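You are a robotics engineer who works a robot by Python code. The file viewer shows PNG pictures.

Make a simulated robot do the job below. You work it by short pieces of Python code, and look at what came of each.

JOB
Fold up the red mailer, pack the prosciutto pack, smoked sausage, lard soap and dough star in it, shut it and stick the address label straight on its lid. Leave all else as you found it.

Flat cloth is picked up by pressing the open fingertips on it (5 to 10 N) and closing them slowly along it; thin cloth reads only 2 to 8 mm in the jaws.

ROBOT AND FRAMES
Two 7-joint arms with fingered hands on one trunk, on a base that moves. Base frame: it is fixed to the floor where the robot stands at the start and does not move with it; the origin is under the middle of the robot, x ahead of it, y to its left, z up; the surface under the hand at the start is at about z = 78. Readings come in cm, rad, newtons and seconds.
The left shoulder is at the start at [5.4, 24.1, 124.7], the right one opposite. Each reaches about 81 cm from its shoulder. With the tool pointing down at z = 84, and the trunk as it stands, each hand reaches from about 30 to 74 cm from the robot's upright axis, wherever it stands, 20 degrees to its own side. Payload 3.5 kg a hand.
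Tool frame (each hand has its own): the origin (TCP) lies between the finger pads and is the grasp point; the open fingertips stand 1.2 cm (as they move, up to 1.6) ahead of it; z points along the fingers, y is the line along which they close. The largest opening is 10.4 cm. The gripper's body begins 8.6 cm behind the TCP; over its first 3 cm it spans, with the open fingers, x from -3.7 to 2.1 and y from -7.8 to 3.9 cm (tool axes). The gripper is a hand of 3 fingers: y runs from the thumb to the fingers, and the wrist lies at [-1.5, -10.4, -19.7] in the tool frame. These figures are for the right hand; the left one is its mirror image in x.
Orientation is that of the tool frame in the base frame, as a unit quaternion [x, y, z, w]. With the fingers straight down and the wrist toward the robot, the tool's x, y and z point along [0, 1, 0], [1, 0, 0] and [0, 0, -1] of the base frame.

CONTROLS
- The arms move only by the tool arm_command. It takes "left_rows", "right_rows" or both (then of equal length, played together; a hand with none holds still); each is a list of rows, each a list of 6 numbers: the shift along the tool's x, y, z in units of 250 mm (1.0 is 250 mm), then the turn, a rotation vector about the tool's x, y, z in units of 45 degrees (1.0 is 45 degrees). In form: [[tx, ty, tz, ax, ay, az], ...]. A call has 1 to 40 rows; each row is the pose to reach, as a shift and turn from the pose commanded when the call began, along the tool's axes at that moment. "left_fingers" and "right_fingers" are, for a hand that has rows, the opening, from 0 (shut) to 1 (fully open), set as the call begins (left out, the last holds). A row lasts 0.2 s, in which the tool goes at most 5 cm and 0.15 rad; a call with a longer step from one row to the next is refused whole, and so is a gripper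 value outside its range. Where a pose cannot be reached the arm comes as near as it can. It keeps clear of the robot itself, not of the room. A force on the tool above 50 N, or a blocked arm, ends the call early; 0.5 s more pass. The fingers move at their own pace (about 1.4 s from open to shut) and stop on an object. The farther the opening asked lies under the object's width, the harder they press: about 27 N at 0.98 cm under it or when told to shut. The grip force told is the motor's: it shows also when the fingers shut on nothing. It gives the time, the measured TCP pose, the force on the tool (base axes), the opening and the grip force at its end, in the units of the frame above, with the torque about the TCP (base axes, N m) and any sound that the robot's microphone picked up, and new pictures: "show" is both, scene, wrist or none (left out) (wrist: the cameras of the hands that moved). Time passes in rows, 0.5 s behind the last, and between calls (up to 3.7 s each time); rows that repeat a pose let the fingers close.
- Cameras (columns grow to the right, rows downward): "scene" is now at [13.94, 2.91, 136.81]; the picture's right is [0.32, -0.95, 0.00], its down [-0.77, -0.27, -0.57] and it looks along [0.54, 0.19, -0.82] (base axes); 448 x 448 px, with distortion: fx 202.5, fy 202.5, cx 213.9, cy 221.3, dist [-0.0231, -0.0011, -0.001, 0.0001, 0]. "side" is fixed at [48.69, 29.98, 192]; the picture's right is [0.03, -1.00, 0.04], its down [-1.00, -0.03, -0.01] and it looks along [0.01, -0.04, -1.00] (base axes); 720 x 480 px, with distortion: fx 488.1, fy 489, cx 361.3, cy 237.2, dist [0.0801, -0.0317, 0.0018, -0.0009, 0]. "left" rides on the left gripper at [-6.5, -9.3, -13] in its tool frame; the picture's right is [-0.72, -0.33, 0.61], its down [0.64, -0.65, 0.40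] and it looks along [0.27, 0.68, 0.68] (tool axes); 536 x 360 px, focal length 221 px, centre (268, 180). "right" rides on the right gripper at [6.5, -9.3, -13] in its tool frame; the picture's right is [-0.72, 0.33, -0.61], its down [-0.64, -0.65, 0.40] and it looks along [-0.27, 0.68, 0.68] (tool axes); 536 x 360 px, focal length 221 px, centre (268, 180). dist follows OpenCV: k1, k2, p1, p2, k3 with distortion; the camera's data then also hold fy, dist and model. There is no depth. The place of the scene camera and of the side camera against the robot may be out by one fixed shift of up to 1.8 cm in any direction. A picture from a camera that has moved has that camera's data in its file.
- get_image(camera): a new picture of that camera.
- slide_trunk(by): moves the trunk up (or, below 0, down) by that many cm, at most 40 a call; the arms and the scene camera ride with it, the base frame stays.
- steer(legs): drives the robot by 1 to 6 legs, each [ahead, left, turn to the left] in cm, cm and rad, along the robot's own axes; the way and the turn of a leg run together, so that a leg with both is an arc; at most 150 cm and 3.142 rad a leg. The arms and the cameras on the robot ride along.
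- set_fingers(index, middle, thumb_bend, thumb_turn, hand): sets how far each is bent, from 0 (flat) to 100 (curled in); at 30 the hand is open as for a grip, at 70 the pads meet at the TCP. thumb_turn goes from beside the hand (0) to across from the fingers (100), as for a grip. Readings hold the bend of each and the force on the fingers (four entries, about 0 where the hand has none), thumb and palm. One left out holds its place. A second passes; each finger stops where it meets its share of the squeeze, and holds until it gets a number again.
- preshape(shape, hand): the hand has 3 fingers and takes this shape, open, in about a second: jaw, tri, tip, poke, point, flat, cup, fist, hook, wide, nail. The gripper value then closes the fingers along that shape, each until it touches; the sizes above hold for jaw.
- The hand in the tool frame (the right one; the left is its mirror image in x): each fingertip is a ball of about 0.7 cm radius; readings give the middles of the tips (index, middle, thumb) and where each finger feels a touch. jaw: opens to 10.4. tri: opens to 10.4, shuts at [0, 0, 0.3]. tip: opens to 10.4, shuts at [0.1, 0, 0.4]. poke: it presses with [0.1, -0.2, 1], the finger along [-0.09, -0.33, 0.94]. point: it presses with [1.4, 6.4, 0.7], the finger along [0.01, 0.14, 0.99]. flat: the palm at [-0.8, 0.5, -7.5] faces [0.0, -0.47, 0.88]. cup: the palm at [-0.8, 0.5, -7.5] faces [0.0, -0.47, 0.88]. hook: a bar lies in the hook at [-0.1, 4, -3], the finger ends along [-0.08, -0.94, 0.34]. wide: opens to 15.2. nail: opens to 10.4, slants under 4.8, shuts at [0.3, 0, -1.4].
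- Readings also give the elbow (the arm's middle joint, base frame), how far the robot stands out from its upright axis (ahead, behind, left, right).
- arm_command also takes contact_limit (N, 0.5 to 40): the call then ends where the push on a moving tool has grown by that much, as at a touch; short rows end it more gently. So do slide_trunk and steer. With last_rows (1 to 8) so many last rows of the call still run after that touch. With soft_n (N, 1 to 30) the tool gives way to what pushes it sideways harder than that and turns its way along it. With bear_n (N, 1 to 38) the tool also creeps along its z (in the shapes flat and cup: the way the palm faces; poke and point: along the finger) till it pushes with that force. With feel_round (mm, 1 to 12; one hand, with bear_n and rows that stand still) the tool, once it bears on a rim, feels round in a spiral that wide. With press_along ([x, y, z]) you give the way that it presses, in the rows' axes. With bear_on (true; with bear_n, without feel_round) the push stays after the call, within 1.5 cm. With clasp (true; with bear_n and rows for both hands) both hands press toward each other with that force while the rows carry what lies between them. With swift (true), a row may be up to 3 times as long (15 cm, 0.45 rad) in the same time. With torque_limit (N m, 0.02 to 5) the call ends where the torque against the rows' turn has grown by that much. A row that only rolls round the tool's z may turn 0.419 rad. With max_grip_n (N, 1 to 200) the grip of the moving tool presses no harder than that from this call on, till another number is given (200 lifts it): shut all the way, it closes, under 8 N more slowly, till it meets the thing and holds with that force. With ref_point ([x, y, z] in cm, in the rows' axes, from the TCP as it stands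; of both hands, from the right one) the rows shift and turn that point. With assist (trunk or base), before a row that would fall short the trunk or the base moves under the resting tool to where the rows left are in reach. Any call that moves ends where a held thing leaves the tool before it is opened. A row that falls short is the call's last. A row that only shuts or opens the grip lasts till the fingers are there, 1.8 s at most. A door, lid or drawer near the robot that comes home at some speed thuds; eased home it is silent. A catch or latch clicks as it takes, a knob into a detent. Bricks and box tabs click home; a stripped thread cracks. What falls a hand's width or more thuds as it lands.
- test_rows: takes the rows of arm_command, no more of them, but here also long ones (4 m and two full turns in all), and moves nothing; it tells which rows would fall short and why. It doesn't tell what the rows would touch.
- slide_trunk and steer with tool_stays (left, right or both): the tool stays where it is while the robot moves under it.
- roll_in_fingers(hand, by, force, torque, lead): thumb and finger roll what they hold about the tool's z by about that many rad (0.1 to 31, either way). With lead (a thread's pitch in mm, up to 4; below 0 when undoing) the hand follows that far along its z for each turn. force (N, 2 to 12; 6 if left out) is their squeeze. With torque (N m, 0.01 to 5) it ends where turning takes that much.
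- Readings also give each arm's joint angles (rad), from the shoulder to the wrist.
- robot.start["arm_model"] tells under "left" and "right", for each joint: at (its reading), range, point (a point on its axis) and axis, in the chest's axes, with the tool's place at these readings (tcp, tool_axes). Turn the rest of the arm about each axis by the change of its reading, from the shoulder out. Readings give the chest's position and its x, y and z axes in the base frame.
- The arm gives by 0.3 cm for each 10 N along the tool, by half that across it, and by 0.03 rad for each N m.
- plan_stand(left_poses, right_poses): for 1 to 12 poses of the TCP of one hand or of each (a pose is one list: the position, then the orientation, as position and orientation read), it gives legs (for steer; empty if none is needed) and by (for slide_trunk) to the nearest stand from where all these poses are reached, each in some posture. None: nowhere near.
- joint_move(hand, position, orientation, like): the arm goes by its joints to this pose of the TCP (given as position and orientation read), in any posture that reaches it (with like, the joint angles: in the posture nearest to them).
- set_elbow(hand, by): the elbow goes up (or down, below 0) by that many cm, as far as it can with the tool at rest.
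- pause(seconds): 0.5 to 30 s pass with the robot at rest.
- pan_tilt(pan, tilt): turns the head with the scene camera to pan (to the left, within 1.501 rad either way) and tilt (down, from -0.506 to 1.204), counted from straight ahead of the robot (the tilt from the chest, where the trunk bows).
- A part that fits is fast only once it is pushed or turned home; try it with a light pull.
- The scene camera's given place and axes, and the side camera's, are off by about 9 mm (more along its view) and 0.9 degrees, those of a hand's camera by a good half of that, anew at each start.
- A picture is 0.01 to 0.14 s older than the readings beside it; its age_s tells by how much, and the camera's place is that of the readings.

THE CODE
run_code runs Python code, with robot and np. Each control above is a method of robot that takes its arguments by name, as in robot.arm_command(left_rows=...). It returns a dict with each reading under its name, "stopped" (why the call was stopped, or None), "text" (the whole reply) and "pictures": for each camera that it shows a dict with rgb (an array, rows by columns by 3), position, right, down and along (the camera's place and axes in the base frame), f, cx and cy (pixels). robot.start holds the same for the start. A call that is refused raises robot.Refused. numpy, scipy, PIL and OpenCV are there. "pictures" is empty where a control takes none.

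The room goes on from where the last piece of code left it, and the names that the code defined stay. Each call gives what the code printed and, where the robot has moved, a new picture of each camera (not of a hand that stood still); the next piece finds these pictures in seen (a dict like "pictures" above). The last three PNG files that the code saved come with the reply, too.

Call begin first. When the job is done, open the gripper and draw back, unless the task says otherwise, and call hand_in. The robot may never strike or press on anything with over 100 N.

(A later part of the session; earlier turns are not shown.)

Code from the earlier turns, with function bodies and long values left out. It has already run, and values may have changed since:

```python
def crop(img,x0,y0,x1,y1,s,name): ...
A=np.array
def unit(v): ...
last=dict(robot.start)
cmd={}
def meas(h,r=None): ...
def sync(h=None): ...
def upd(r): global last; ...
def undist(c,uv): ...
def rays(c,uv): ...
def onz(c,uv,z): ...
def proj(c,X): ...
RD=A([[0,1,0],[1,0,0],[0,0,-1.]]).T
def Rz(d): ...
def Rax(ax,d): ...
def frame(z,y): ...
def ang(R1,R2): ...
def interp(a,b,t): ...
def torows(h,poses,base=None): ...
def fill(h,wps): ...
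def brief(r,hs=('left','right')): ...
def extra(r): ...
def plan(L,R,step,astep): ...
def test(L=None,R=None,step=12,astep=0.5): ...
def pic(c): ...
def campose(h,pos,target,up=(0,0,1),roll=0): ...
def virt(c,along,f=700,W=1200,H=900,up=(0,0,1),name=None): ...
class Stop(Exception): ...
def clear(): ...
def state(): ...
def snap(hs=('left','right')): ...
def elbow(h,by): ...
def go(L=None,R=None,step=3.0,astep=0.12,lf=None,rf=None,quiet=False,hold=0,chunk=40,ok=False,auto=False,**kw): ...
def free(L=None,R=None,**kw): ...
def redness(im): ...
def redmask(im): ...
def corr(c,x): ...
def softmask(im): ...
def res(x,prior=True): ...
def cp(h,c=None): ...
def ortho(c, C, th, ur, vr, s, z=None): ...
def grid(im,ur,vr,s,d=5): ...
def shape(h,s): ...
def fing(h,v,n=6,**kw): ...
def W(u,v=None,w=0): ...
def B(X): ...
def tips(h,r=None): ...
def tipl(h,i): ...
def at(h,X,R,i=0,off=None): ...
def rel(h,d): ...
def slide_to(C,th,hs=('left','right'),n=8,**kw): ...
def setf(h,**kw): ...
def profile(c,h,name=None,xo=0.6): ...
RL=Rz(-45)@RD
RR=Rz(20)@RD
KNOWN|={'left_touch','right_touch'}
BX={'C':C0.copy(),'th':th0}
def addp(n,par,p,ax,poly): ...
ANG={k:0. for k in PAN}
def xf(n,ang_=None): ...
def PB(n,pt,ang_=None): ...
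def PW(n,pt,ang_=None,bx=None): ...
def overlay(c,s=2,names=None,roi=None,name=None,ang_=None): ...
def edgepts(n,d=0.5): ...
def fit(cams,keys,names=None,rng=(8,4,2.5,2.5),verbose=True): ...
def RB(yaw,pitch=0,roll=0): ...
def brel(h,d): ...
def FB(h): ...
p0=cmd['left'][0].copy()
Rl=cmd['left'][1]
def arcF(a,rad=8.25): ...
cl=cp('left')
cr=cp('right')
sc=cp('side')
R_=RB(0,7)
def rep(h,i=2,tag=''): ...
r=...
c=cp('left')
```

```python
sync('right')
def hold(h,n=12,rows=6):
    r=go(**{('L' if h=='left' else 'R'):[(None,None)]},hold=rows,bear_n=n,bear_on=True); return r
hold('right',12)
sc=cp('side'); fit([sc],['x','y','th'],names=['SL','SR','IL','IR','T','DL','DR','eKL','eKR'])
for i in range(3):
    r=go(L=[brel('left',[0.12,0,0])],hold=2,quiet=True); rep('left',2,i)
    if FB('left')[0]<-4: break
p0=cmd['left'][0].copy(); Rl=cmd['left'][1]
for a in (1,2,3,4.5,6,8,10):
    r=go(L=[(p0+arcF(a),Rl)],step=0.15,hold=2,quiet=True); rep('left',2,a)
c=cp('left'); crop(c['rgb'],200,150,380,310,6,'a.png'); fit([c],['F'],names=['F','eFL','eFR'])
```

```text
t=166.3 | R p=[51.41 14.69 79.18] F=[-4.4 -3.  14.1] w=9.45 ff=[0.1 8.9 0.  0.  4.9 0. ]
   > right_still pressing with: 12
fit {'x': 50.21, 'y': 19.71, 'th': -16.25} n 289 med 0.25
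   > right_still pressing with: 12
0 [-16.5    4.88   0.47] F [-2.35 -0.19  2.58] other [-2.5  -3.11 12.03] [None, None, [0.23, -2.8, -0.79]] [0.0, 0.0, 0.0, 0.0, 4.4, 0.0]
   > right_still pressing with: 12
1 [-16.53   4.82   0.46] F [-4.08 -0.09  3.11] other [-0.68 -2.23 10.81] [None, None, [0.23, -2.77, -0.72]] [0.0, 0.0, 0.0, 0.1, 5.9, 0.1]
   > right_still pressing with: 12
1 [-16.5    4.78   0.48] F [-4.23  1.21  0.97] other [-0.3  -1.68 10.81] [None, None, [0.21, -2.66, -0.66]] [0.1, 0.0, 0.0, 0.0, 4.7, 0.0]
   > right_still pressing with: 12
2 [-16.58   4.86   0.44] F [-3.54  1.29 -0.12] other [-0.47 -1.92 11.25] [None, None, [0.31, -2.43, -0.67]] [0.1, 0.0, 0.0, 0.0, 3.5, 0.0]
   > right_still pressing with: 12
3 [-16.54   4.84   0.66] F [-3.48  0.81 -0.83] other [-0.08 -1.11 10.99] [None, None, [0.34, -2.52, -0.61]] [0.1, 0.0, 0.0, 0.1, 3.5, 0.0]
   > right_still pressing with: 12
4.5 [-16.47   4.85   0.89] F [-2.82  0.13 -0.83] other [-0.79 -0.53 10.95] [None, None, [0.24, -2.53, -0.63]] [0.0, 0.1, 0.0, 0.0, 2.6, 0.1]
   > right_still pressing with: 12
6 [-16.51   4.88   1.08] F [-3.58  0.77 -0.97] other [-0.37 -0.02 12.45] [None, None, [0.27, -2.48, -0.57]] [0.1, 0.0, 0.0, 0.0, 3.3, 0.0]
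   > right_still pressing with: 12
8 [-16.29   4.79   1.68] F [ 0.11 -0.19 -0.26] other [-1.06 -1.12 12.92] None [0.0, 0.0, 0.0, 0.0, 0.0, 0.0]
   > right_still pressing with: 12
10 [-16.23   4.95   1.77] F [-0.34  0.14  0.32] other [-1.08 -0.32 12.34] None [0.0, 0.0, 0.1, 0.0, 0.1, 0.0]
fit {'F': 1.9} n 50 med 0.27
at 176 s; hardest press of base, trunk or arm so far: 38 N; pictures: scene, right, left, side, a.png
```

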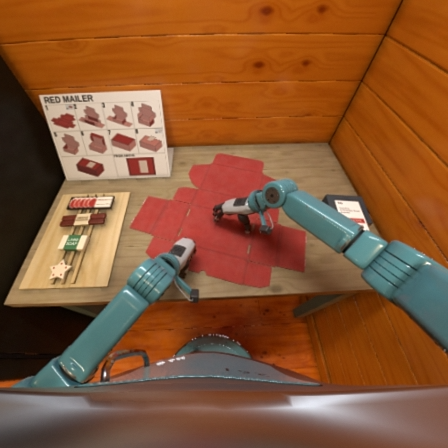

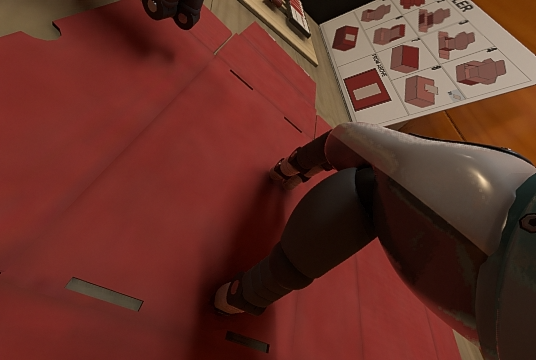

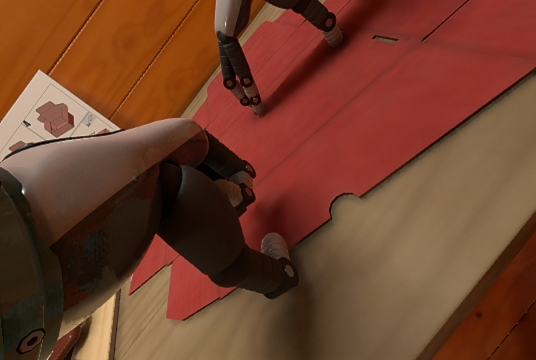

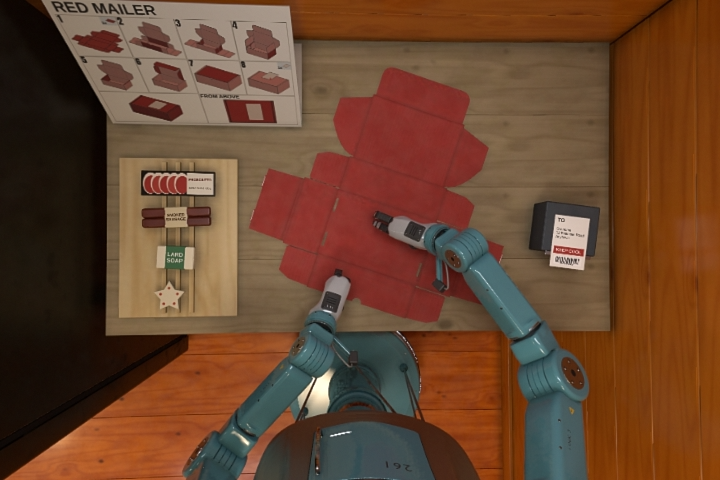

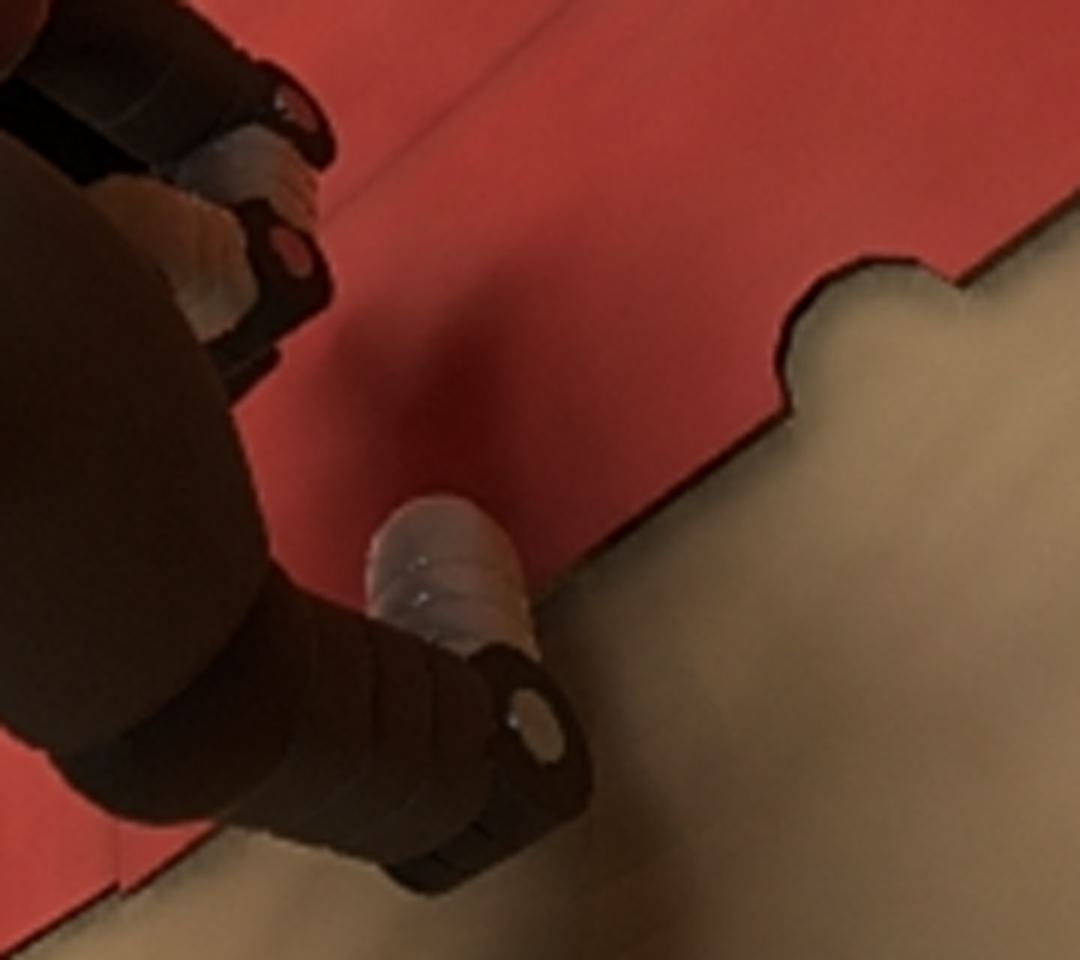

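```python
KNOWN|={'left_still pressing with','right_still pressing with'}
hold('right',20)
R_=RB(-25,4)
NAIL={'left':A([0.27,-2.48,-0.6])}
go(L=[at('left',W(-17.6,5,1.7),cmd['left'][1],2),at('left',W(-17.6,5,0.9),R_,2)],step=0.5,quiet=True)
go(L=[at('left',W(-17.4,5,0.35),R_,2)],step=0.1,hold=2,quiet=True); rep('left')
for i in range(5):
    if FB('left')[2]>1.5: break
    go(L=[rel('left',[0,0,-0.08])],hold=2,quiet=True); rep('left')
for i in range(10):
    r=go(L=[brel('left',[0.2,0,0])],step=0.1,hold=2,quiet=True); rep('left',2,i)
    if FB('left')[0]<-5.5: break
c=cp('left'); crop(c['rgb'],200,150,380,310,6,'a.png')
```

```text
t=179.4 | R p=[51.61 14.82 79.3 ] F=[-2.4 -1.5 20.3] w=9.39 ff=[ 0.  10.7  0.   0.  10.1  0. ]
 [-17.42   5.01   0.49] F [-0.5   0.27  3.15] other [-0.84 -2.4  20.38] [None, None, [0.1, -3.12, -0.76]] [0.0, 0.0, 0.0, 0.0, 2.7, 0.0]
0 [-17.32   5.07   0.55] F [-1.17 -0.07  3.37] other [-1.67 -3.6  20.33] [None, None, [0.11, -3.08, -0.66]] [0.1, 0.0, 0.1, 0.1, 3.4, 0.0]
1 [-17.19   5.03   0.53] F [-1.48 -0.29  3.27] other [-1.78 -3.72 20.26] [None, None, [0.15, -3.06, -0.68]] [0.0, 0.0, 0.0, 0.0, 3.5, 0.1]
2 [-16.9    5.1    0.51] F [-1.42  0.04  3.62] other [-1.79 -3.65 20.4 ] [None, None, [0.09, -3.06, -0.68]] [0.0, 0.0, 0.1, 0.0, 3.5, 0.0]
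3 [-16.7    5.08   0.51] F [-1.46 -0.04  3.65] other [-0.71 -2.19 19.58] [None, None, [0.07, -3.03, -0.72]] [0.0, 0.0, 0.1, 0.1, 3.5, 0.0]
4 [-16.49   5.04   0.47] F [-1.36  0.68  3.58] other [-1.53 -2.83 19.95] [None, None, [0.1, -3.01, -0.71]] [0.1, 0.0, 0.0, 0.0, 3.9, 0.0]
5 [-16.4    5.02   0.58] F [-1.24  0.06  1.5 ] other [-1.65 -3.2  19.84] [None, None, [0.08, -2.66, -0.8]] [0.1, 0.1, 0.1, 0.1, 2.8, 0.0]
6 [-16.4    5.02   0.47] F [-4.16 -0.1   2.14] other [-0.99 -2.96 19.44] [None, None, [-0.02, -2.73, -0.83]] [0.0, 0.1, 0.0, 0.1, 6.2, 0.0]
7 [-16.37   4.97   0.45] F [-8.16  1.44  5.49] other [-0.92 -2.86 19.39] [None, None, [-0.02, -2.84, -0.79]] [0.0, 0.0, 0.0, 0.0, 12.8, 0.0]
at 192 s; hardest press of base, trunk or arm so far: 38 N; pictures: scene, left, side, a.png
```

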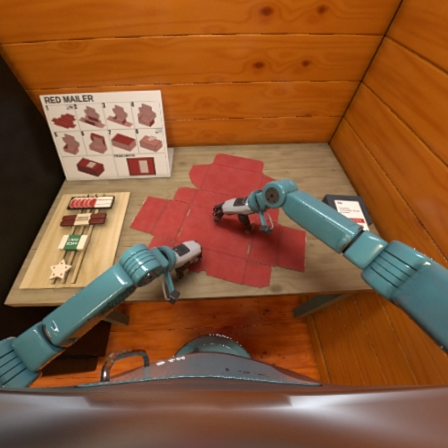

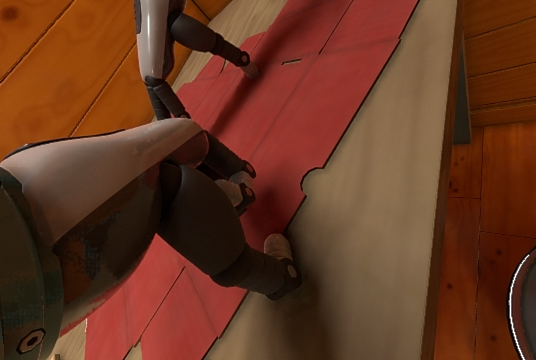

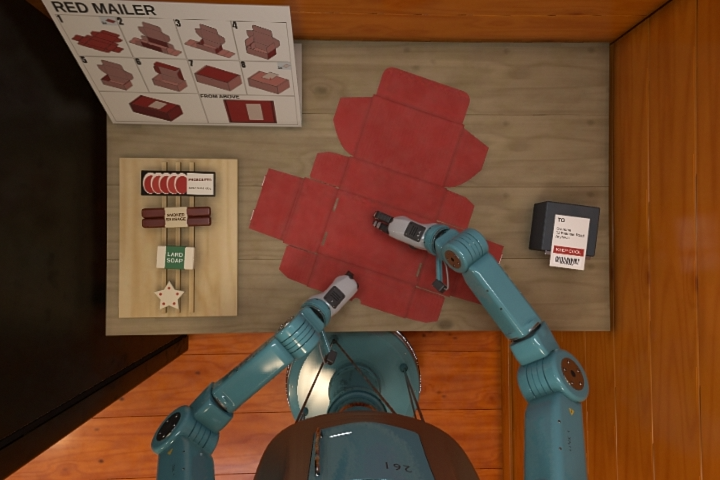

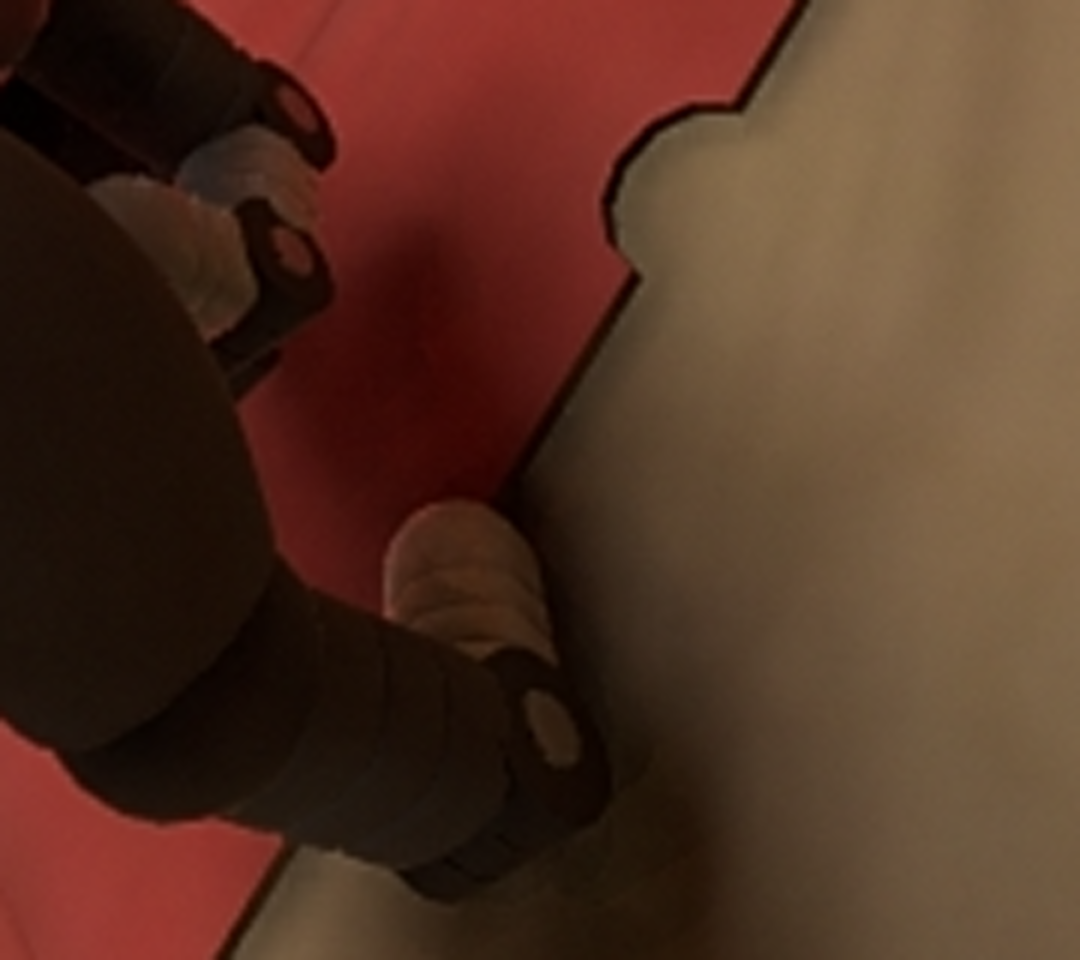

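```python
p0=cmd['left'][0].copy(); Rl=cmd['left'][1].copy(); E0=W(-16.1,5.2,-0.05)
def scoop(a,b,inn=0):
    Q=Rax(Rz(BX['th'])@A([0,1,0]),-b)
    return (E0+arcF(a)+Q@(p0-E0)+inn*(Rz(BX['th'])@A([np.cos(np.radians(a)),0,-np.sin(np.radians(a))])),Q@Rl)
for a,b in ((2,2),(4,8),(6,14),(8,19),(11,23),(15,25),(20,25)):
    r=go(L=[scoop(a,b)],step=0.3,astep=0.03,hold=2,quiet=True); rep('left',2,a)
    if last['left_finger forces'][4]<0.3: break
c=cp('left'); ANG['F']=a; fit([c],['F'],names=['F','eFL','eFR']); overlay(c,2,name='a.png');
```

```text
2 [-16.43   5.12   0.54] F [-6.15  0.45  1.35] other [ 0.29 -2.12 18.88] [None, None, [-0.13, -2.68, -0.7]] [0.1, 0.0, 0.0, 0.1, 8.9, 0.0]
4 [-16.41   5.09   0.79] F [-4.39  1.45 -0.35] other [-0.54 -3.31 20.63] [None, None, [0.1, -2.54, -0.8]] [0.0, 0.1, 0.1, 0.1, 7.1, 0.0]
6 [-16.49   5.11   1.09] F [-4.26  0.93 -0.85] other [-0.32 -2.49 20.72] [None, None, [0.14, -2.49, -0.87]] [0.1, 0.0, 0.0, 0.0, 5.5, 0.0]
8 [-16.45   5.06   1.28] F [-3.64  1.25 -1.78] other [ 0.38 -1.61 19.8 ] [None, None, [0.14, -2.55, -0.79]] [0.1, 0.1, 0.0, 0.1, 5.8, 0.1]
11 [-16.32   5.04   1.76] F [-3.32  1.26 -2.12] other [-0.15 -1.77 20.15] [None, None, [0.1, -2.53, -0.78]] [0.0, 0.1, 0.1, 0.0, 6.6, 0.0]
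15 [-16.12   5.08   2.32] F [-3.63  0.47 -2.62] other [ 0.56 -1.42 20.2 ] [None, None, [0.11, -2.66, -0.62]] [0.0, 0.0, 0.0, 0.0, 6.7, 0.0]
20 [-15.91   5.03   3.02] F [-4.28  0.88 -2.44] other [ 0.3  -1.49 19.97] [None, None, [0.09, -2.58, -0.63]] [0.0, 0.0, 0.1, 0.0, 7.9, 0.0]
fit {'F': 21.98} n 49 med 0.47
at 204 s; hardest press of base, trunk or arm so far: 38 N; pictures: scene, left, side, a.png
```

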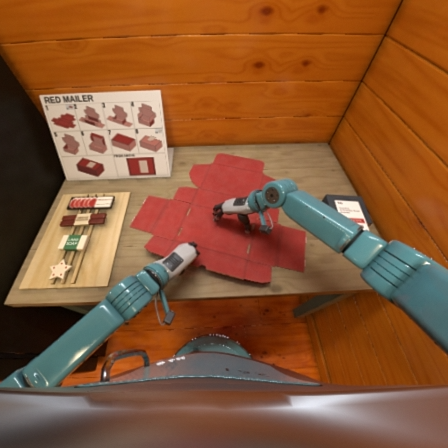

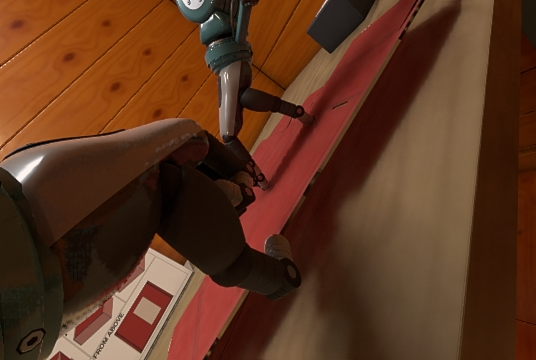

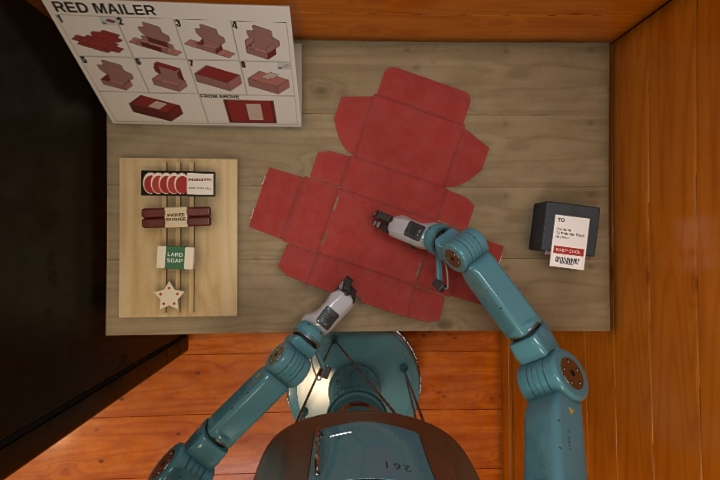

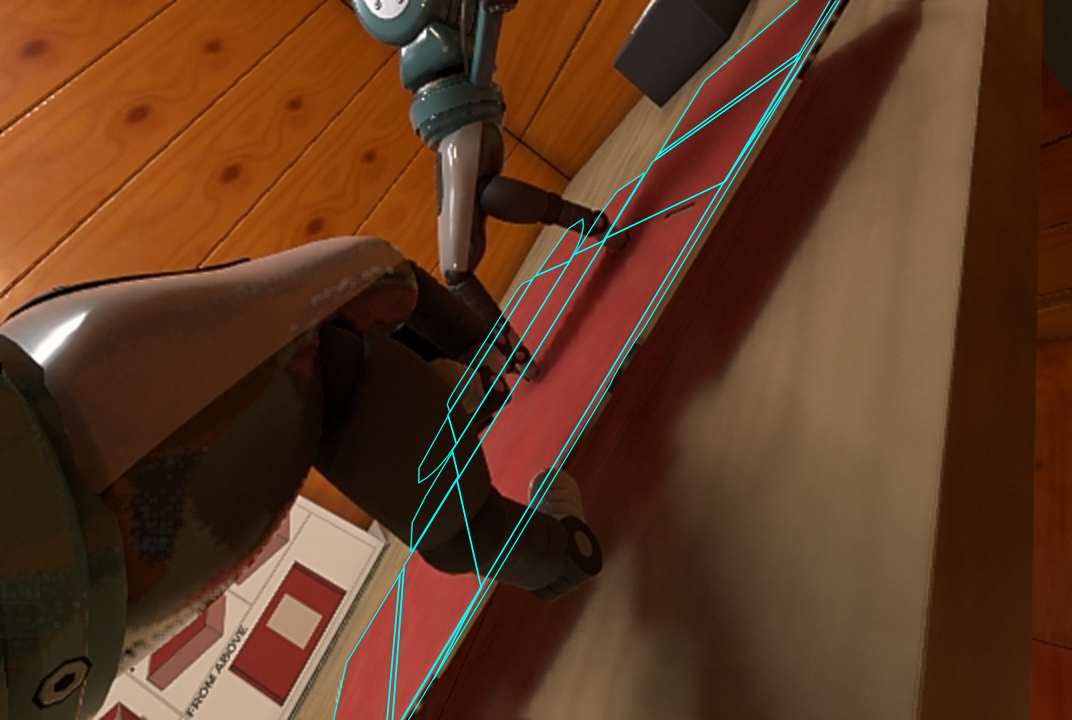

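```python
def tang(h,a):
    f=FB(h); s,c=np.sin(np.radians(a)),np.cos(np.radians(a)); return round(-(f[0]*s+f[2]*c),2),round(-(f[0]*c-f[2]*s),2)
for a,b in ((25,25),(30,25),(36,22),(42,19),(50,14),(58,10)):
    r=go(L=[scoop(a,b)],step=0.3,astep=0.03,hold=3,quiet=True); rep('left',2,(a,tang('left',a)))
    if last['left_finger forces'][4]<0.3: break
c=cp('left'); ANG['F']=a; fit([c,cp('side'),cp('right')],['F'],names=['F','eFL','eFR']); overlay(c,2,name='a.png');
```

```text
(25, (np.float64(3.95), np.float64(1.06))) [-15.53   5.19   3.63] F [-2.62 -0.79 -3.13] other [-0.34 -1.65 20.55] [None, None, [0.08, -2.62, -0.69]] [0.0, 0.0, 0.0, 0.0, 6.3, 0.0]
(30, (np.float64(3.94), np.float64(-0.81))) [-15.32   5.1    4.44] F [-1.27  0.92 -3.82] other [-0.04 -1.51 20.47] [None, None, [0.24, -2.61, -0.59]] [0.1, 0.0, 0.0, 0.0, 4.5, 0.1]
(36, (np.float64(3.77), np.float64(1.01))) [-14.79   5.18   5.28] F [-3.03  1.18 -2.46] other [-0.52 -1.95 20.71] [None, None, [0.25, -2.47, -0.61]] [0.0, 0.0, 0.1, 0.0, 4.6, 0.0]
(42, (np.float64(3.95), np.float64(-0.4))) [-14.14   4.97   5.79] F [-2.35  0.91 -3.2 ] other [-0.03 -0.92 20.42] [None, None, [0.23, -2.5, -0.63]] [0.1, 0.1, 0.0, 0.0, 4.1, 0.0]
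(50, (np.float64(4.15), np.float64(0.29))) [-13.37   5.06   6.58] F [-3.37  0.26 -2.44] other [-0.34 -1.28 20.07] [None, None, [0.26, -2.47, -0.66]] [0.0, 0.1, 0.0, 0.1, 4.0, 0.0]
(58, (np.float64(3.09), np.float64(0.54))) [-12.58   5.11   7.27] F [-2.91  0.15 -1.18] other [ 0.13 -0.86 20.3 ] [None, None, [0.24, -2.48, -0.57]] [0.0, 0.1, 0.0, 0.0, 3.7, 0.0]
fit {'F': 57.07} n 50 med 0.66
at 215 s; hardest press of base, trunk or arm so far: 38 N; pictures: scene, left, side, a.png
```

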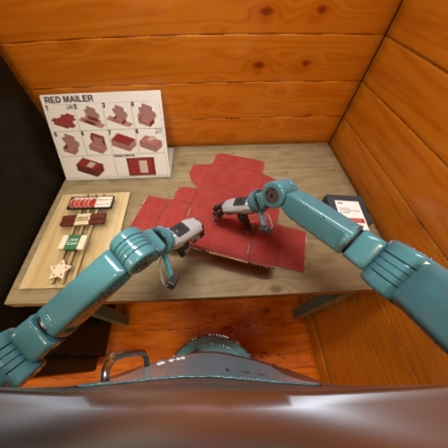

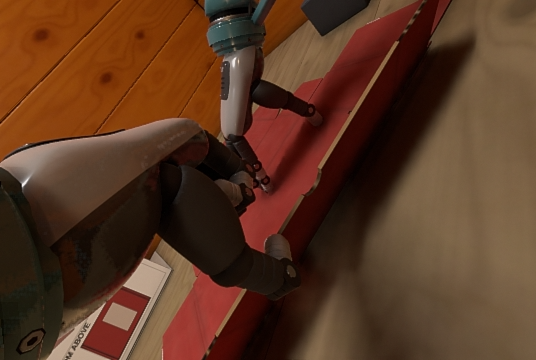

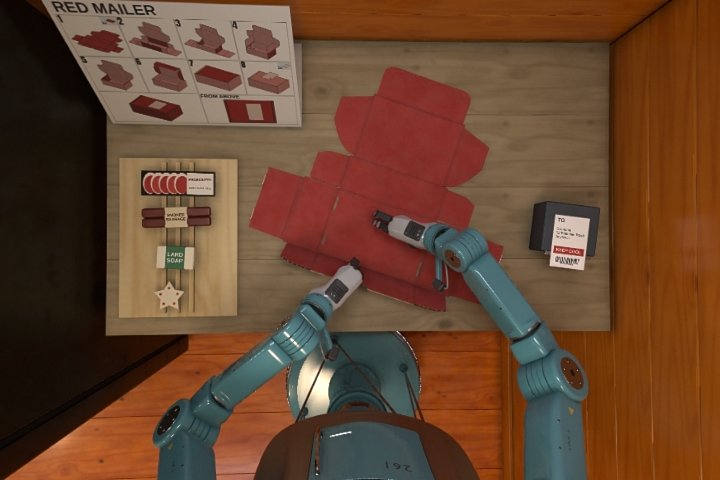

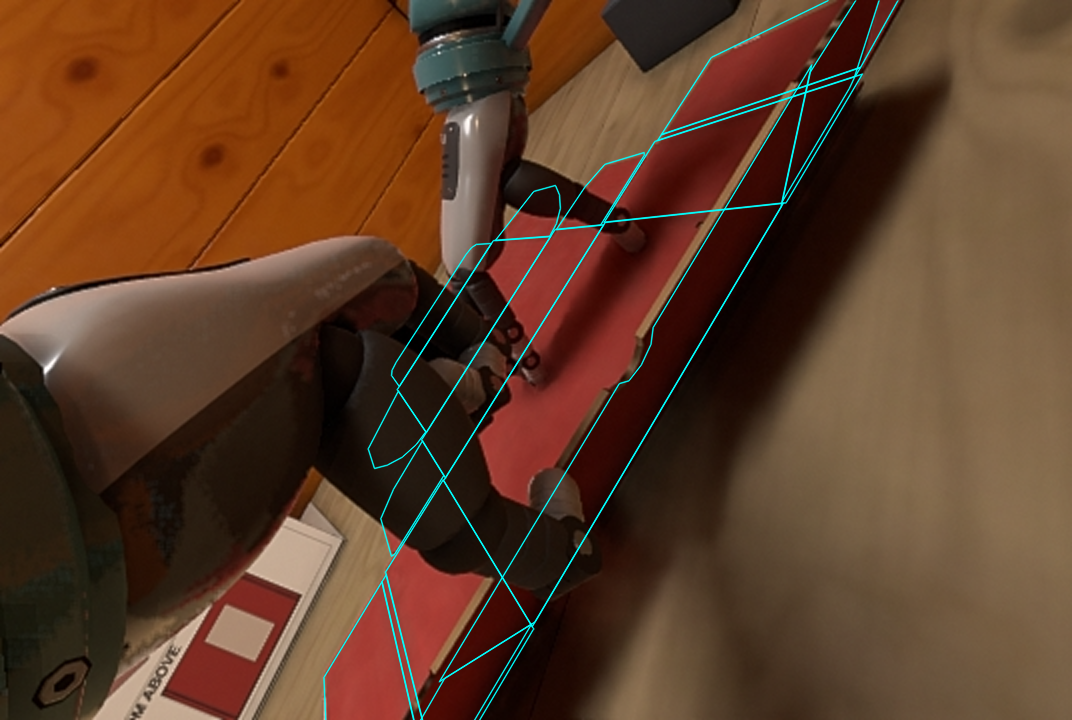

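```python
for a,b,inn in ((50,10,0),(42,10,0),(34,10,-0.2),(26,10,-1.0)):
    r=go(L=[scoop(a,b,inn)],step=0.5,astep=0.03,hold=2,quiet=True); rep('left',2,(a,tang('left',a)))
c=cp('left'); sc=cp('side'); 
for a0 in (30,40): ANG['F']=a0; fit([sc],['F'],names=['F','eFL','eFR'])
fit([sc],['x','y','th'],names=['SL','SR','IL','IR','T','DL','DR','eKL','eKR'])
fit([sc],['F'],names=['F','eFL','eFR'])
overlay(c,2,name='a.png'); overlay(sc,4,roi=(230,180,530,340),name='b.png');
```

```text
(50, (np.float64(1.17), np.float64(0.67))) [-13.18   5.02   6.6 ] F [-1.33  0.95 -0.24] other [-0.14 -0.89 20.05] [None, None, [0.25, -2.42, -0.81]] [0.0, 0.1, 0.1, 0.1, 1.7, 0.0]
(42, (np.float64(0.38), np.float64(1.94))) [-13.94   5.09   5.98] F [-1.7  -0.46  1.02] other [-0.   -1.64 20.42] [None, None, [0.09, -2.51, -1.0]] [0.1, 0.0, 0.1, 0.0, 2.3, 0.1]
(34, (np.float64(0.2), np.float64(-0.09))) [-14.66   4.95   5.07] F [-0.04 -0.02 -0.22] other [-0.12 -1.32 20.43] None [0.0, 0.1, 0.1, 0.0, 0.0, 0.0]
(26, (np.float64(-0.08), np.float64(0.2))) [-15.97   5.05   4.46] F [-0.15 -0.32  0.16] other [ 0.19 -0.64 20.07] None [0.1, 0.0, 0.1, 0.0, 0.1, 0.0]
fit {'F': 43.04} n 67 med 0.48
fit {'F': 43.03} n 67 med 0.48
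fit {'x': 50.46, 'y': 19.75, 'th': -16.95} n 288 med 0.25
fit {'F': 39.94} n 78 med 0.26
at 223 s; hardest press of base, trunk or arm so far: 38 N; pictures: scene, left, side, a.png, b.png
```

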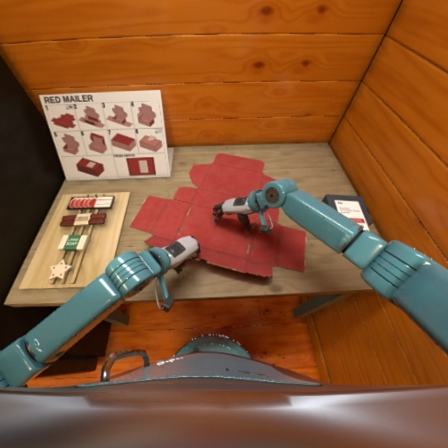

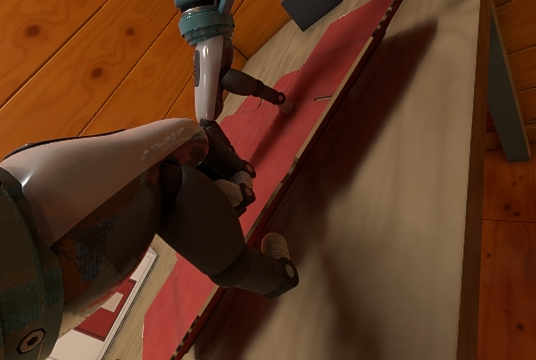

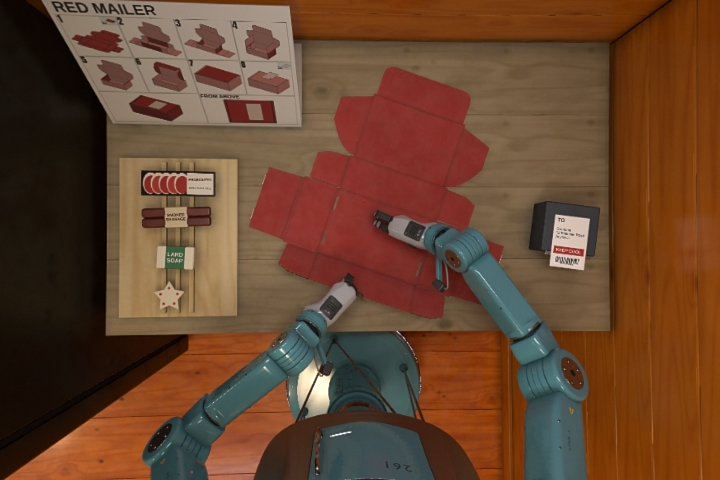

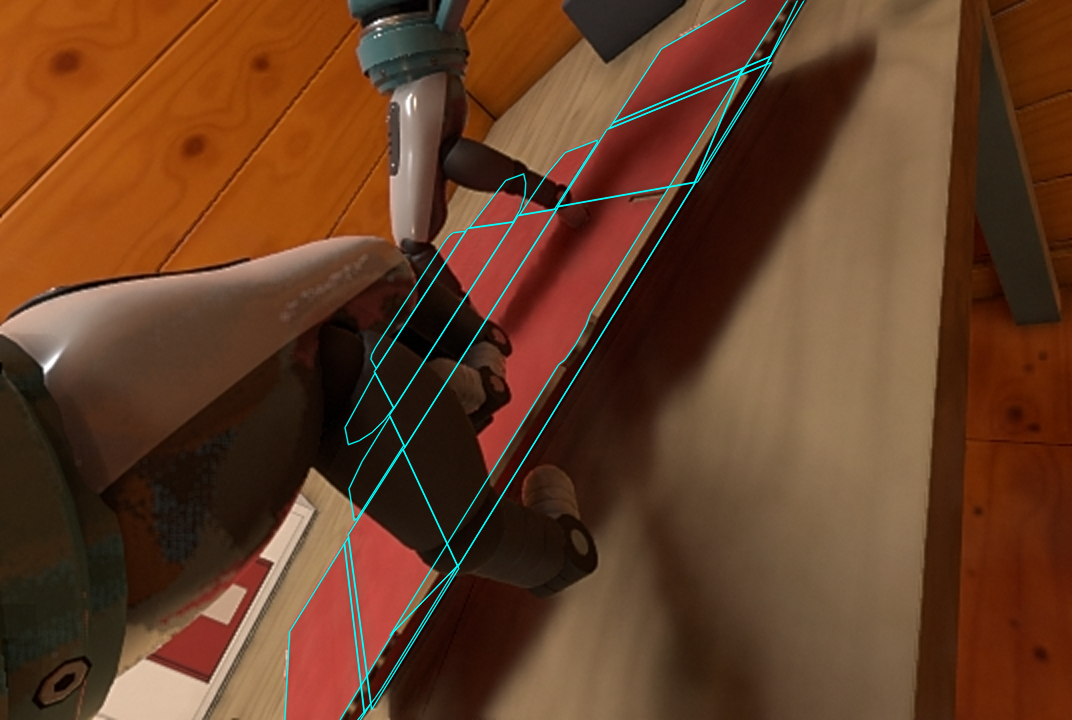

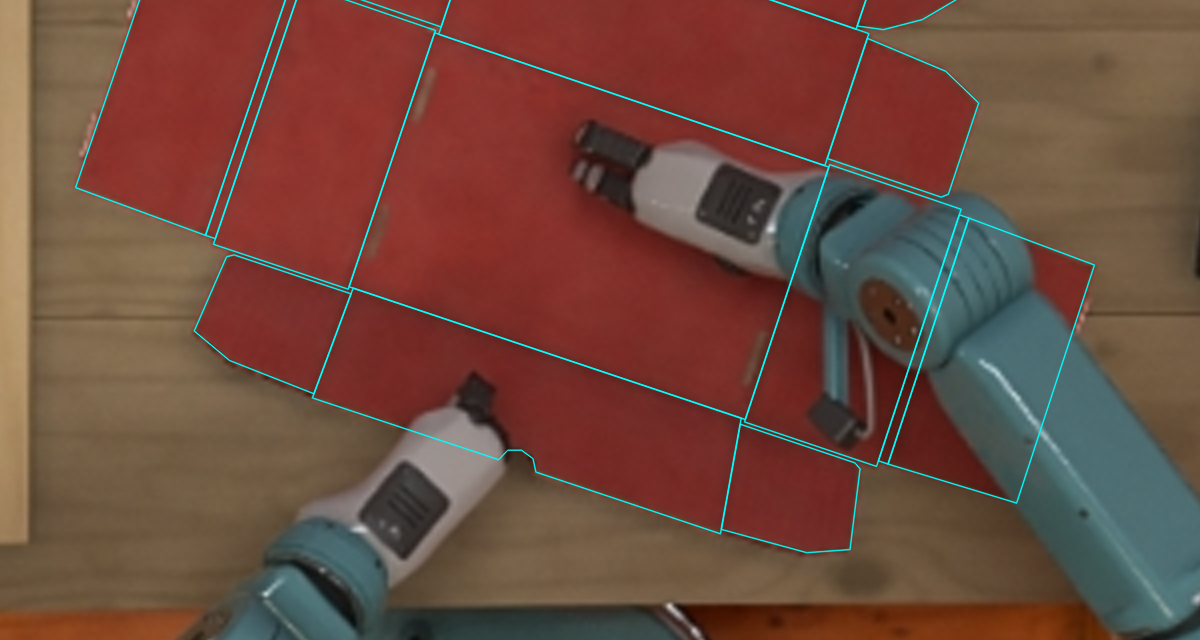

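```python
sync('right')
go(L=[brel('left',[-2,0,0]),brel('left',[-2,2,8])],R=[rel('right',[0,0,3]),rel('right',[0,0,8])],step=1.5)
shape('left','poke'); shape('right','poke'); upd(robot.pause(seconds=1.5))
sc=cp('side'); fit([sc],['x','y','th','F'])
PK={'left':A([-0.16,-0.15,0.3]),'right':A([0.2,-0.05,0.3])}
print(last['left_fingertips'],last['right_fingertips'])
RL=RB(-45); RR=RB(45)
free(L=[at('left',W(-6,9,9),RL)],R=[at('right',W(-6,-9,9),RR)]); state()
go(L=[at('left',W(-6.5,9,1.5),RL)],R=[at('right',W(-6.5,-9,1.5),RR)],step=1.5)
go(L=[at('left',W(-8.5,9,1.5),RL)],R=[at('right',W(-8.5,-9,1.5),RR)],step=0.5)
slide_to([48,20],-9,step=0.7,hold=1)
sc=cp('side'); fit([sc],['x','y','th','F'],rng=(14,8,4,2.5)); print(B(tips('left')[0]),B(tips('right')[0]))
```

```text
t=227.8 | L p=[37.5  29.64 90.04] F=[-0.3 -0.6  0.5] w=3.44 ff=[0.  0.  0.  0.  0.  0.1] | R p=[51.55 14.7  86.13] F=[-0.2  0.   0.8] w=9.89 ff=[0.1 0.  0.  0.  0.  0.1] ERR 1.15/0.008
Traceback (most recent call last):
  File "code32", line 3, in <module>
    go(L=[brel('left',[-2,0,0]),brel('left',[-2,2,8])],R=[rel('right',[0,0,3]),rel('right',[0,0,8])],step=1.5)
    ~~^^^^^^^^^^^^^^^^^^^^^^^^^^^^^^^^^^^^^^^^^^^^^^^^^^^^^^^^^^^^^^^^^^^^^^^^^^^^^^^^^^^^^^^^^^^^^^^^^^^^^^^^
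  File "code11", line 26, in go
    if bad and not ok: raise Stop('fell short')
                       ^^^^^^^^^^^^^^^^^^^^^^^^
Stop: fell short
at 228 s; hardest press of base, trunk or arm so far: 38 N; pictures: scene, right, left, side
```

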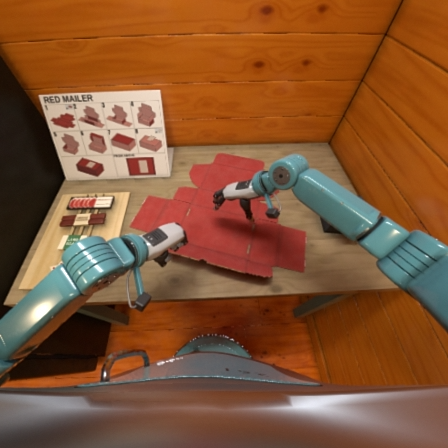

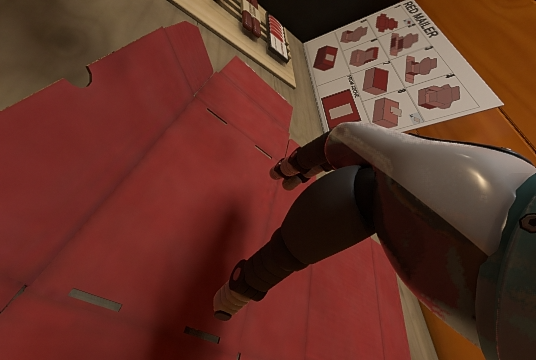

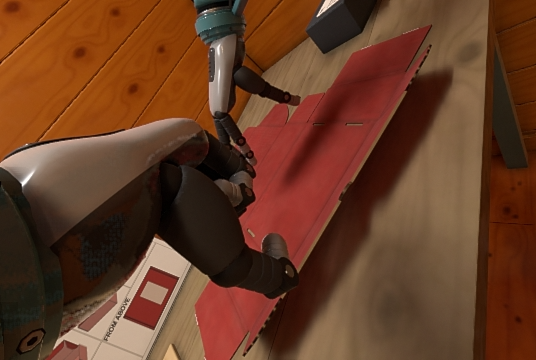

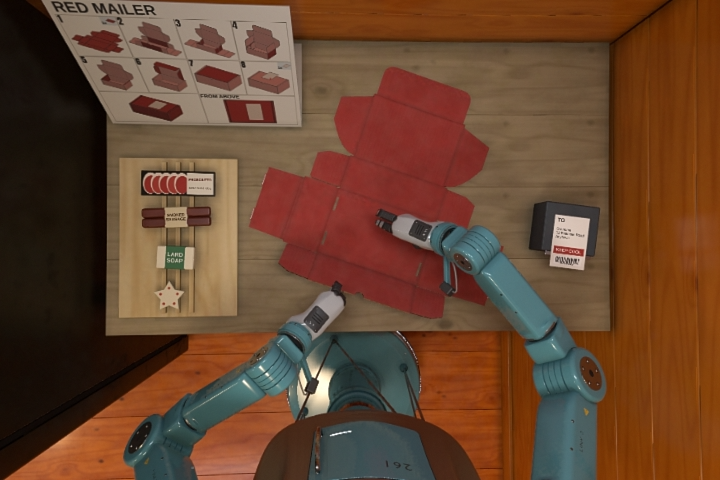

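```python
def K(h): return 'L' if h=='left' else 'R'
def release(h,dz=2.5):
    go(**{K(h):[rel(h,[0,0,dz])]},step=0.8,ok=True,quiet=True,hold=1); sync(h)
sync()
shape('left','poke'); shape('right','poke'); upd(robot.pause(seconds=1.5))
sc=cp('side'); fit([sc],['x','y','th','F'])
print(last['left_fingertips'],last['right_fingertips'])
RL=RB(-45); RR=RB(45)
free(L=[at('left',W(-6,9,9),RL)],R=[at('right',W(-6,-9,9),RR)]); state()
go(L=[at('left',W(-6.5,9,1.5),RL)],R=[at('right',W(-6.5,-9,1.5),RR)],step=1.5)
go(L=[at('left',W(-8.5,9,1.5),RL)],R=[at('right',W(-8.5,-9,1.5),RR)],step=0.5)
slide_to([48,20],-9,step=0.7,hold=1)
sc=cp('side'); fit([sc],['x','y','th','F'],rng=(14,8,4,2.5)); print(B(tips('left')[0]),B(tips('right')[0]))
```

```text
left poke bend [67.0, 91.0, 100.0, 94.0] tips [[-0.05, 0.57, 0.49], [0.89, -0.33, -4.46], [-1.1, 0.11, -3.82]] w 0.0
right poke bend [69.0, 90.0, 100.0, 92.0] tips [[0.11, 0.48, 0.38], [-0.92, -0.25, -4.13], [1.25, 0.09, -3.73]] w 0.0
fit {'x': 50.47, 'y': 19.75, 'th': -16.92, 'F': 40.04} n 376 med 0.25
[[-0.21, 0.11, 0.27], [0.89, -0.35, -4.71], [-0.64, -0.25, -4.13]] [[0.2, 0.11, 0.29], [-0.9, -0.31, -4.78], [0.54, -0.46, -4.11]]
t=234.8 | L p=[47.51 30.2  87.53] F=[ 0.5  0.2 -0.1] w=0.00 ff=[0.  0.  0.  0.1 0.  0. ] | R p=[42.1  12.6  87.68] F=[ 0.8  0.3 -0.1] w=0.00 ff=[0.  0.  0.  0.1 0.  0. ]
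left [47.51 30.2  87.53] z [-0.  0. -1.] y [ 0.46 -0.89 -0.  ] elb [22.91, 57.89, 103.03] q [0.7, 0.466, -0.782, 1.689, 0.953, -1.19, -0.333] poke 0.0
right [42.1  12.6  87.68] z [-0. -0. -1.] y [ 0.88  0.47 -0.  ] elb [18.4, -16.36, 101.38] q [0.538, 0.569, -0.88, 2.093, 0.398, -1.316, 0.559] poke 0.0
clear [15.68 12.72] chest [3.49, 21.99, 124.81]
t=236.4 | L p=[46.85 30.3  79.9 ] F=[0.3 0.  0.2] w=0.00 ff=[0.  0.  0.1 0.1 0.  0. ] | R p=[41.56 12.77 80.13] F=[0.3 0.4 0. ] w=0.00 ff=[0.1 0.  0.  0.  0.  0. ]
t=237.7 | L p=[45.03 30.92 79.92] F=[ 0.3  0.2 -0.4] w=0.00 ff=[0.3 0.  0.1 0.  0.  0. ] | R p=[39.63 13.33 80.27] F=[-0.1 -0.5 -0.4] w=0.00 ff=[0.  0.  0.  0.1 0.1 0.1]
t=239.9 | L p=[41.13 30.53 80.05] F=[0.1 1.1 1.3] w=0.00 ff=[1.7 0.1 0.  0.  0.  0. ] | R p=[38.13 12.25 80.14] F=[-1.2 -0.6 -0.4] w=0.00 ff=[0. 0. 0. 0. 0. 0.]
fit {'x': 47.68, 'y': 19.87, 'th': -12.34, 'F': 36.45} n 387 med 0.25
[-8.84  8.86  1.41] [-7.78 -9.27  1.52]
at 240 s; hardest press of base, trunk or arm so far: 38 N; pictures: scene, right, left, side
```

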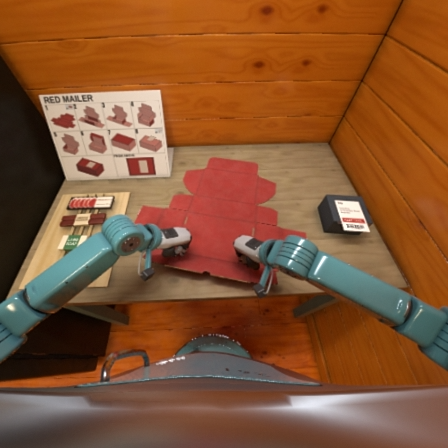

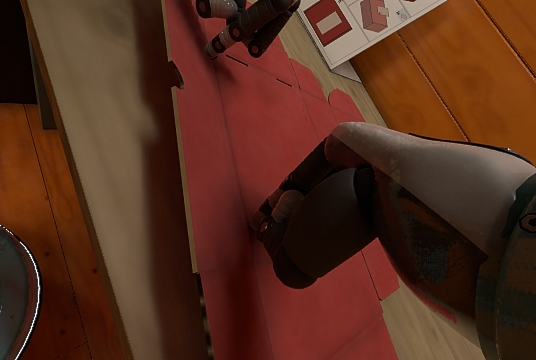

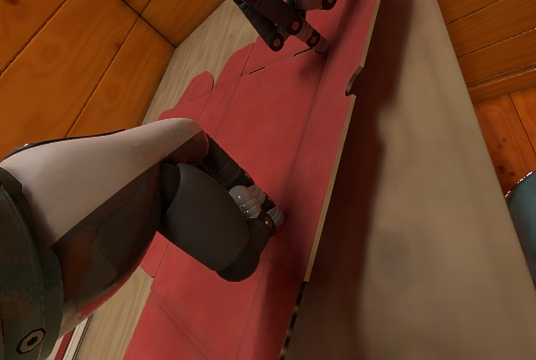

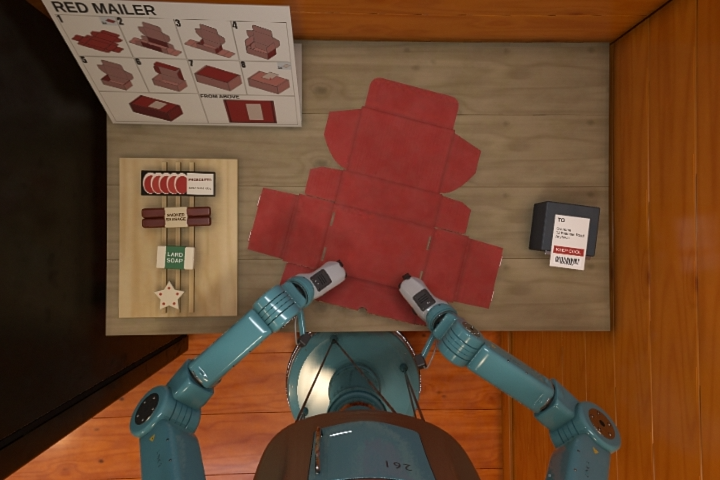

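```python
def touch_hold(h,n,depth=1.5):
    # creep down from about 3 mm above and keep pushing
    return go(**{K(h):[(None,None)]},hold=9,bear_n=n,bear_on=True,press_along=list(map(float,cmd[h][1].T@A([0,0,-1.]))))
go(R=[at('right',W(0,-10,2.5),cmd['right'][1]),at('right',W(0,-10,1.05),cmd['right'][1])],step=1)
touch_hold('right',8)
piv=W(0,-10,0); dth=12.8
p0,R0=cmd['left']
go(L=[(piv+Rz(dth*t)@(p0-piv),Rz(dth*t)@R0) for t in np.linspace(0,1,9)[1:]],step=0.6,hold=1)
BX['C']=piv+Rz(dth)@(BX['C']-piv); BX['th']+=dth
sc=cp('side'); fit([sc],['x','y','th','F'],rng=(14,8,4,2.5)); print(B(tips('left')[0]),B(tips('right')[0]))
```

```text
t=242.3 | R p=[45.54  9.82 79.55] F=[-0.5  0.2  0.2] w=0.00 ff=[0.1 0.1 0.  0.1 0.  0. ]
t=244.7 | R p=[45.57  9.96 79.43] F=[-1.  -1.   9.3] w=0.00 ff=[8.4 0.  0.  0.  0.1 0.1]
t=246.7 | L p=[36.81 28.98 80.18] F=[1.6 0.6 3.9] w=0.00 ff=[3.5 0.  0.1 0.  0.  0. ]
fit {'x': 46.78, 'y': 20.2, 'th': -7.72, 'F': 17.75} n 366 med 0.24
[-11.24   7.26   1.59] [  0.03 -10.08   0.62]
at 247 s; hardest press of base, trunk or arm so far: 38 N; pictures: scene, right, left, side
```

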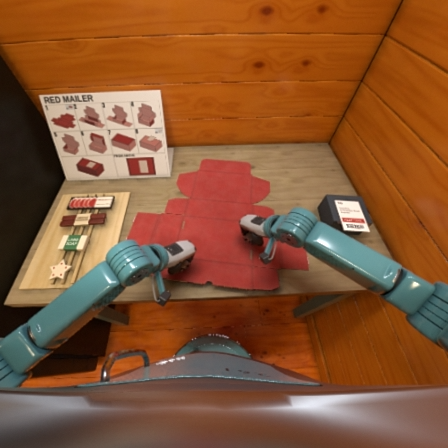

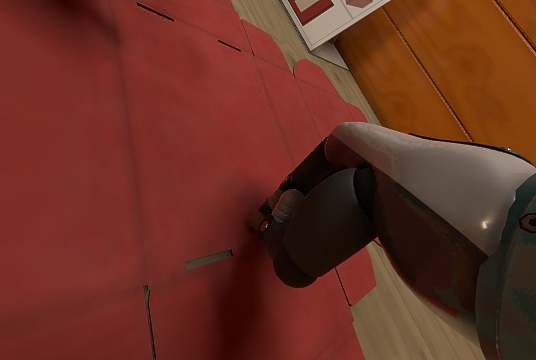

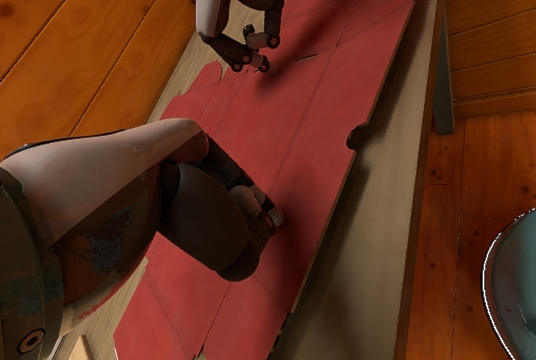

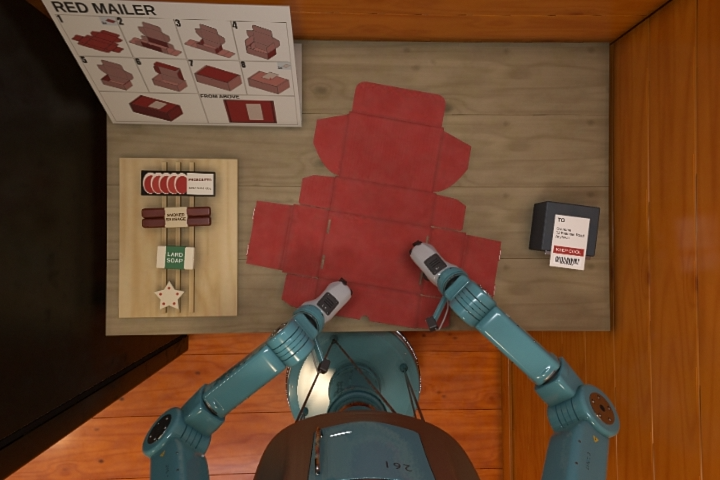

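```python
release('left',4); release('right',4)
free(L=[([44,34,92],Rz(-55)@RD)],R=[([46,6,92],Rz(20)@RD)])
r=upd(robot.steer(legs=[[6,0,0]])); sync(); print(r['robot x, y, heading'],r['stopped']); extra(r)
ANG['F']=30
sc=cp('side'); fit([sc],['x','y','th','F'],rng=(14,8,4,2.5))
keep=(dict(ANG),dict(BX))
for h in ('left','right','scene'):
    fit([cp(h)],['x','y','th']); BX.update(keep[1])
state()
```

```text
t=251.4 | L p=[44.14 34.04 92.  ] F=[0.3 0.5 0.6] w=0.00 ff=[0.1 0.  0.1 0.1 0.  0. ] | R p=[45.94  6.08 92.12] F=[0.4 0.1 0.2] w=0.00 ff=[0.1 0.1 0.  0.1 0.  0.1]
[5.75, 22.1, 0.002] None
fit {'x': 46.78, 'y': 20.23, 'th': -7.73, 'F': 26.7} n 331 med 0.25
fit {'x': 46.97, 'y': 20.16, 'th': -7.68} n 177 med 0.25
fit {'x': 46.74, 'y': 20.35, 'th': -7.81} n 167 med 0.24
fit {'x': 46.72, 'y': 20.27, 'th': -7.79} n 336 med 0.25
left [50.03 34.03 91.91] z [-0.  0. -1.] y [ 0.57 -0.82 -0.  ] elb [25.55, 60.84, 102.61] q [0.581, 0.571, -0.616, 1.981, 0.899, -1.339, -0.148] poke 0.0
right [51.87  6.15 91.96] z [ 0.01  0.   -1.  ] y [0.94 0.35 0.01] elb [25.34, -19.83, 105.15] q [0.63, 0.71, -0.777, 2.096, 0.55, -1.337, 0.604] poke 0.0
clear [12.9  8.7] chest [9.35, 22.12, 124.83]
at 253 s; hardest press of base, trunk or arm so far: 38 N; pictures: scene, right, left, side
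```

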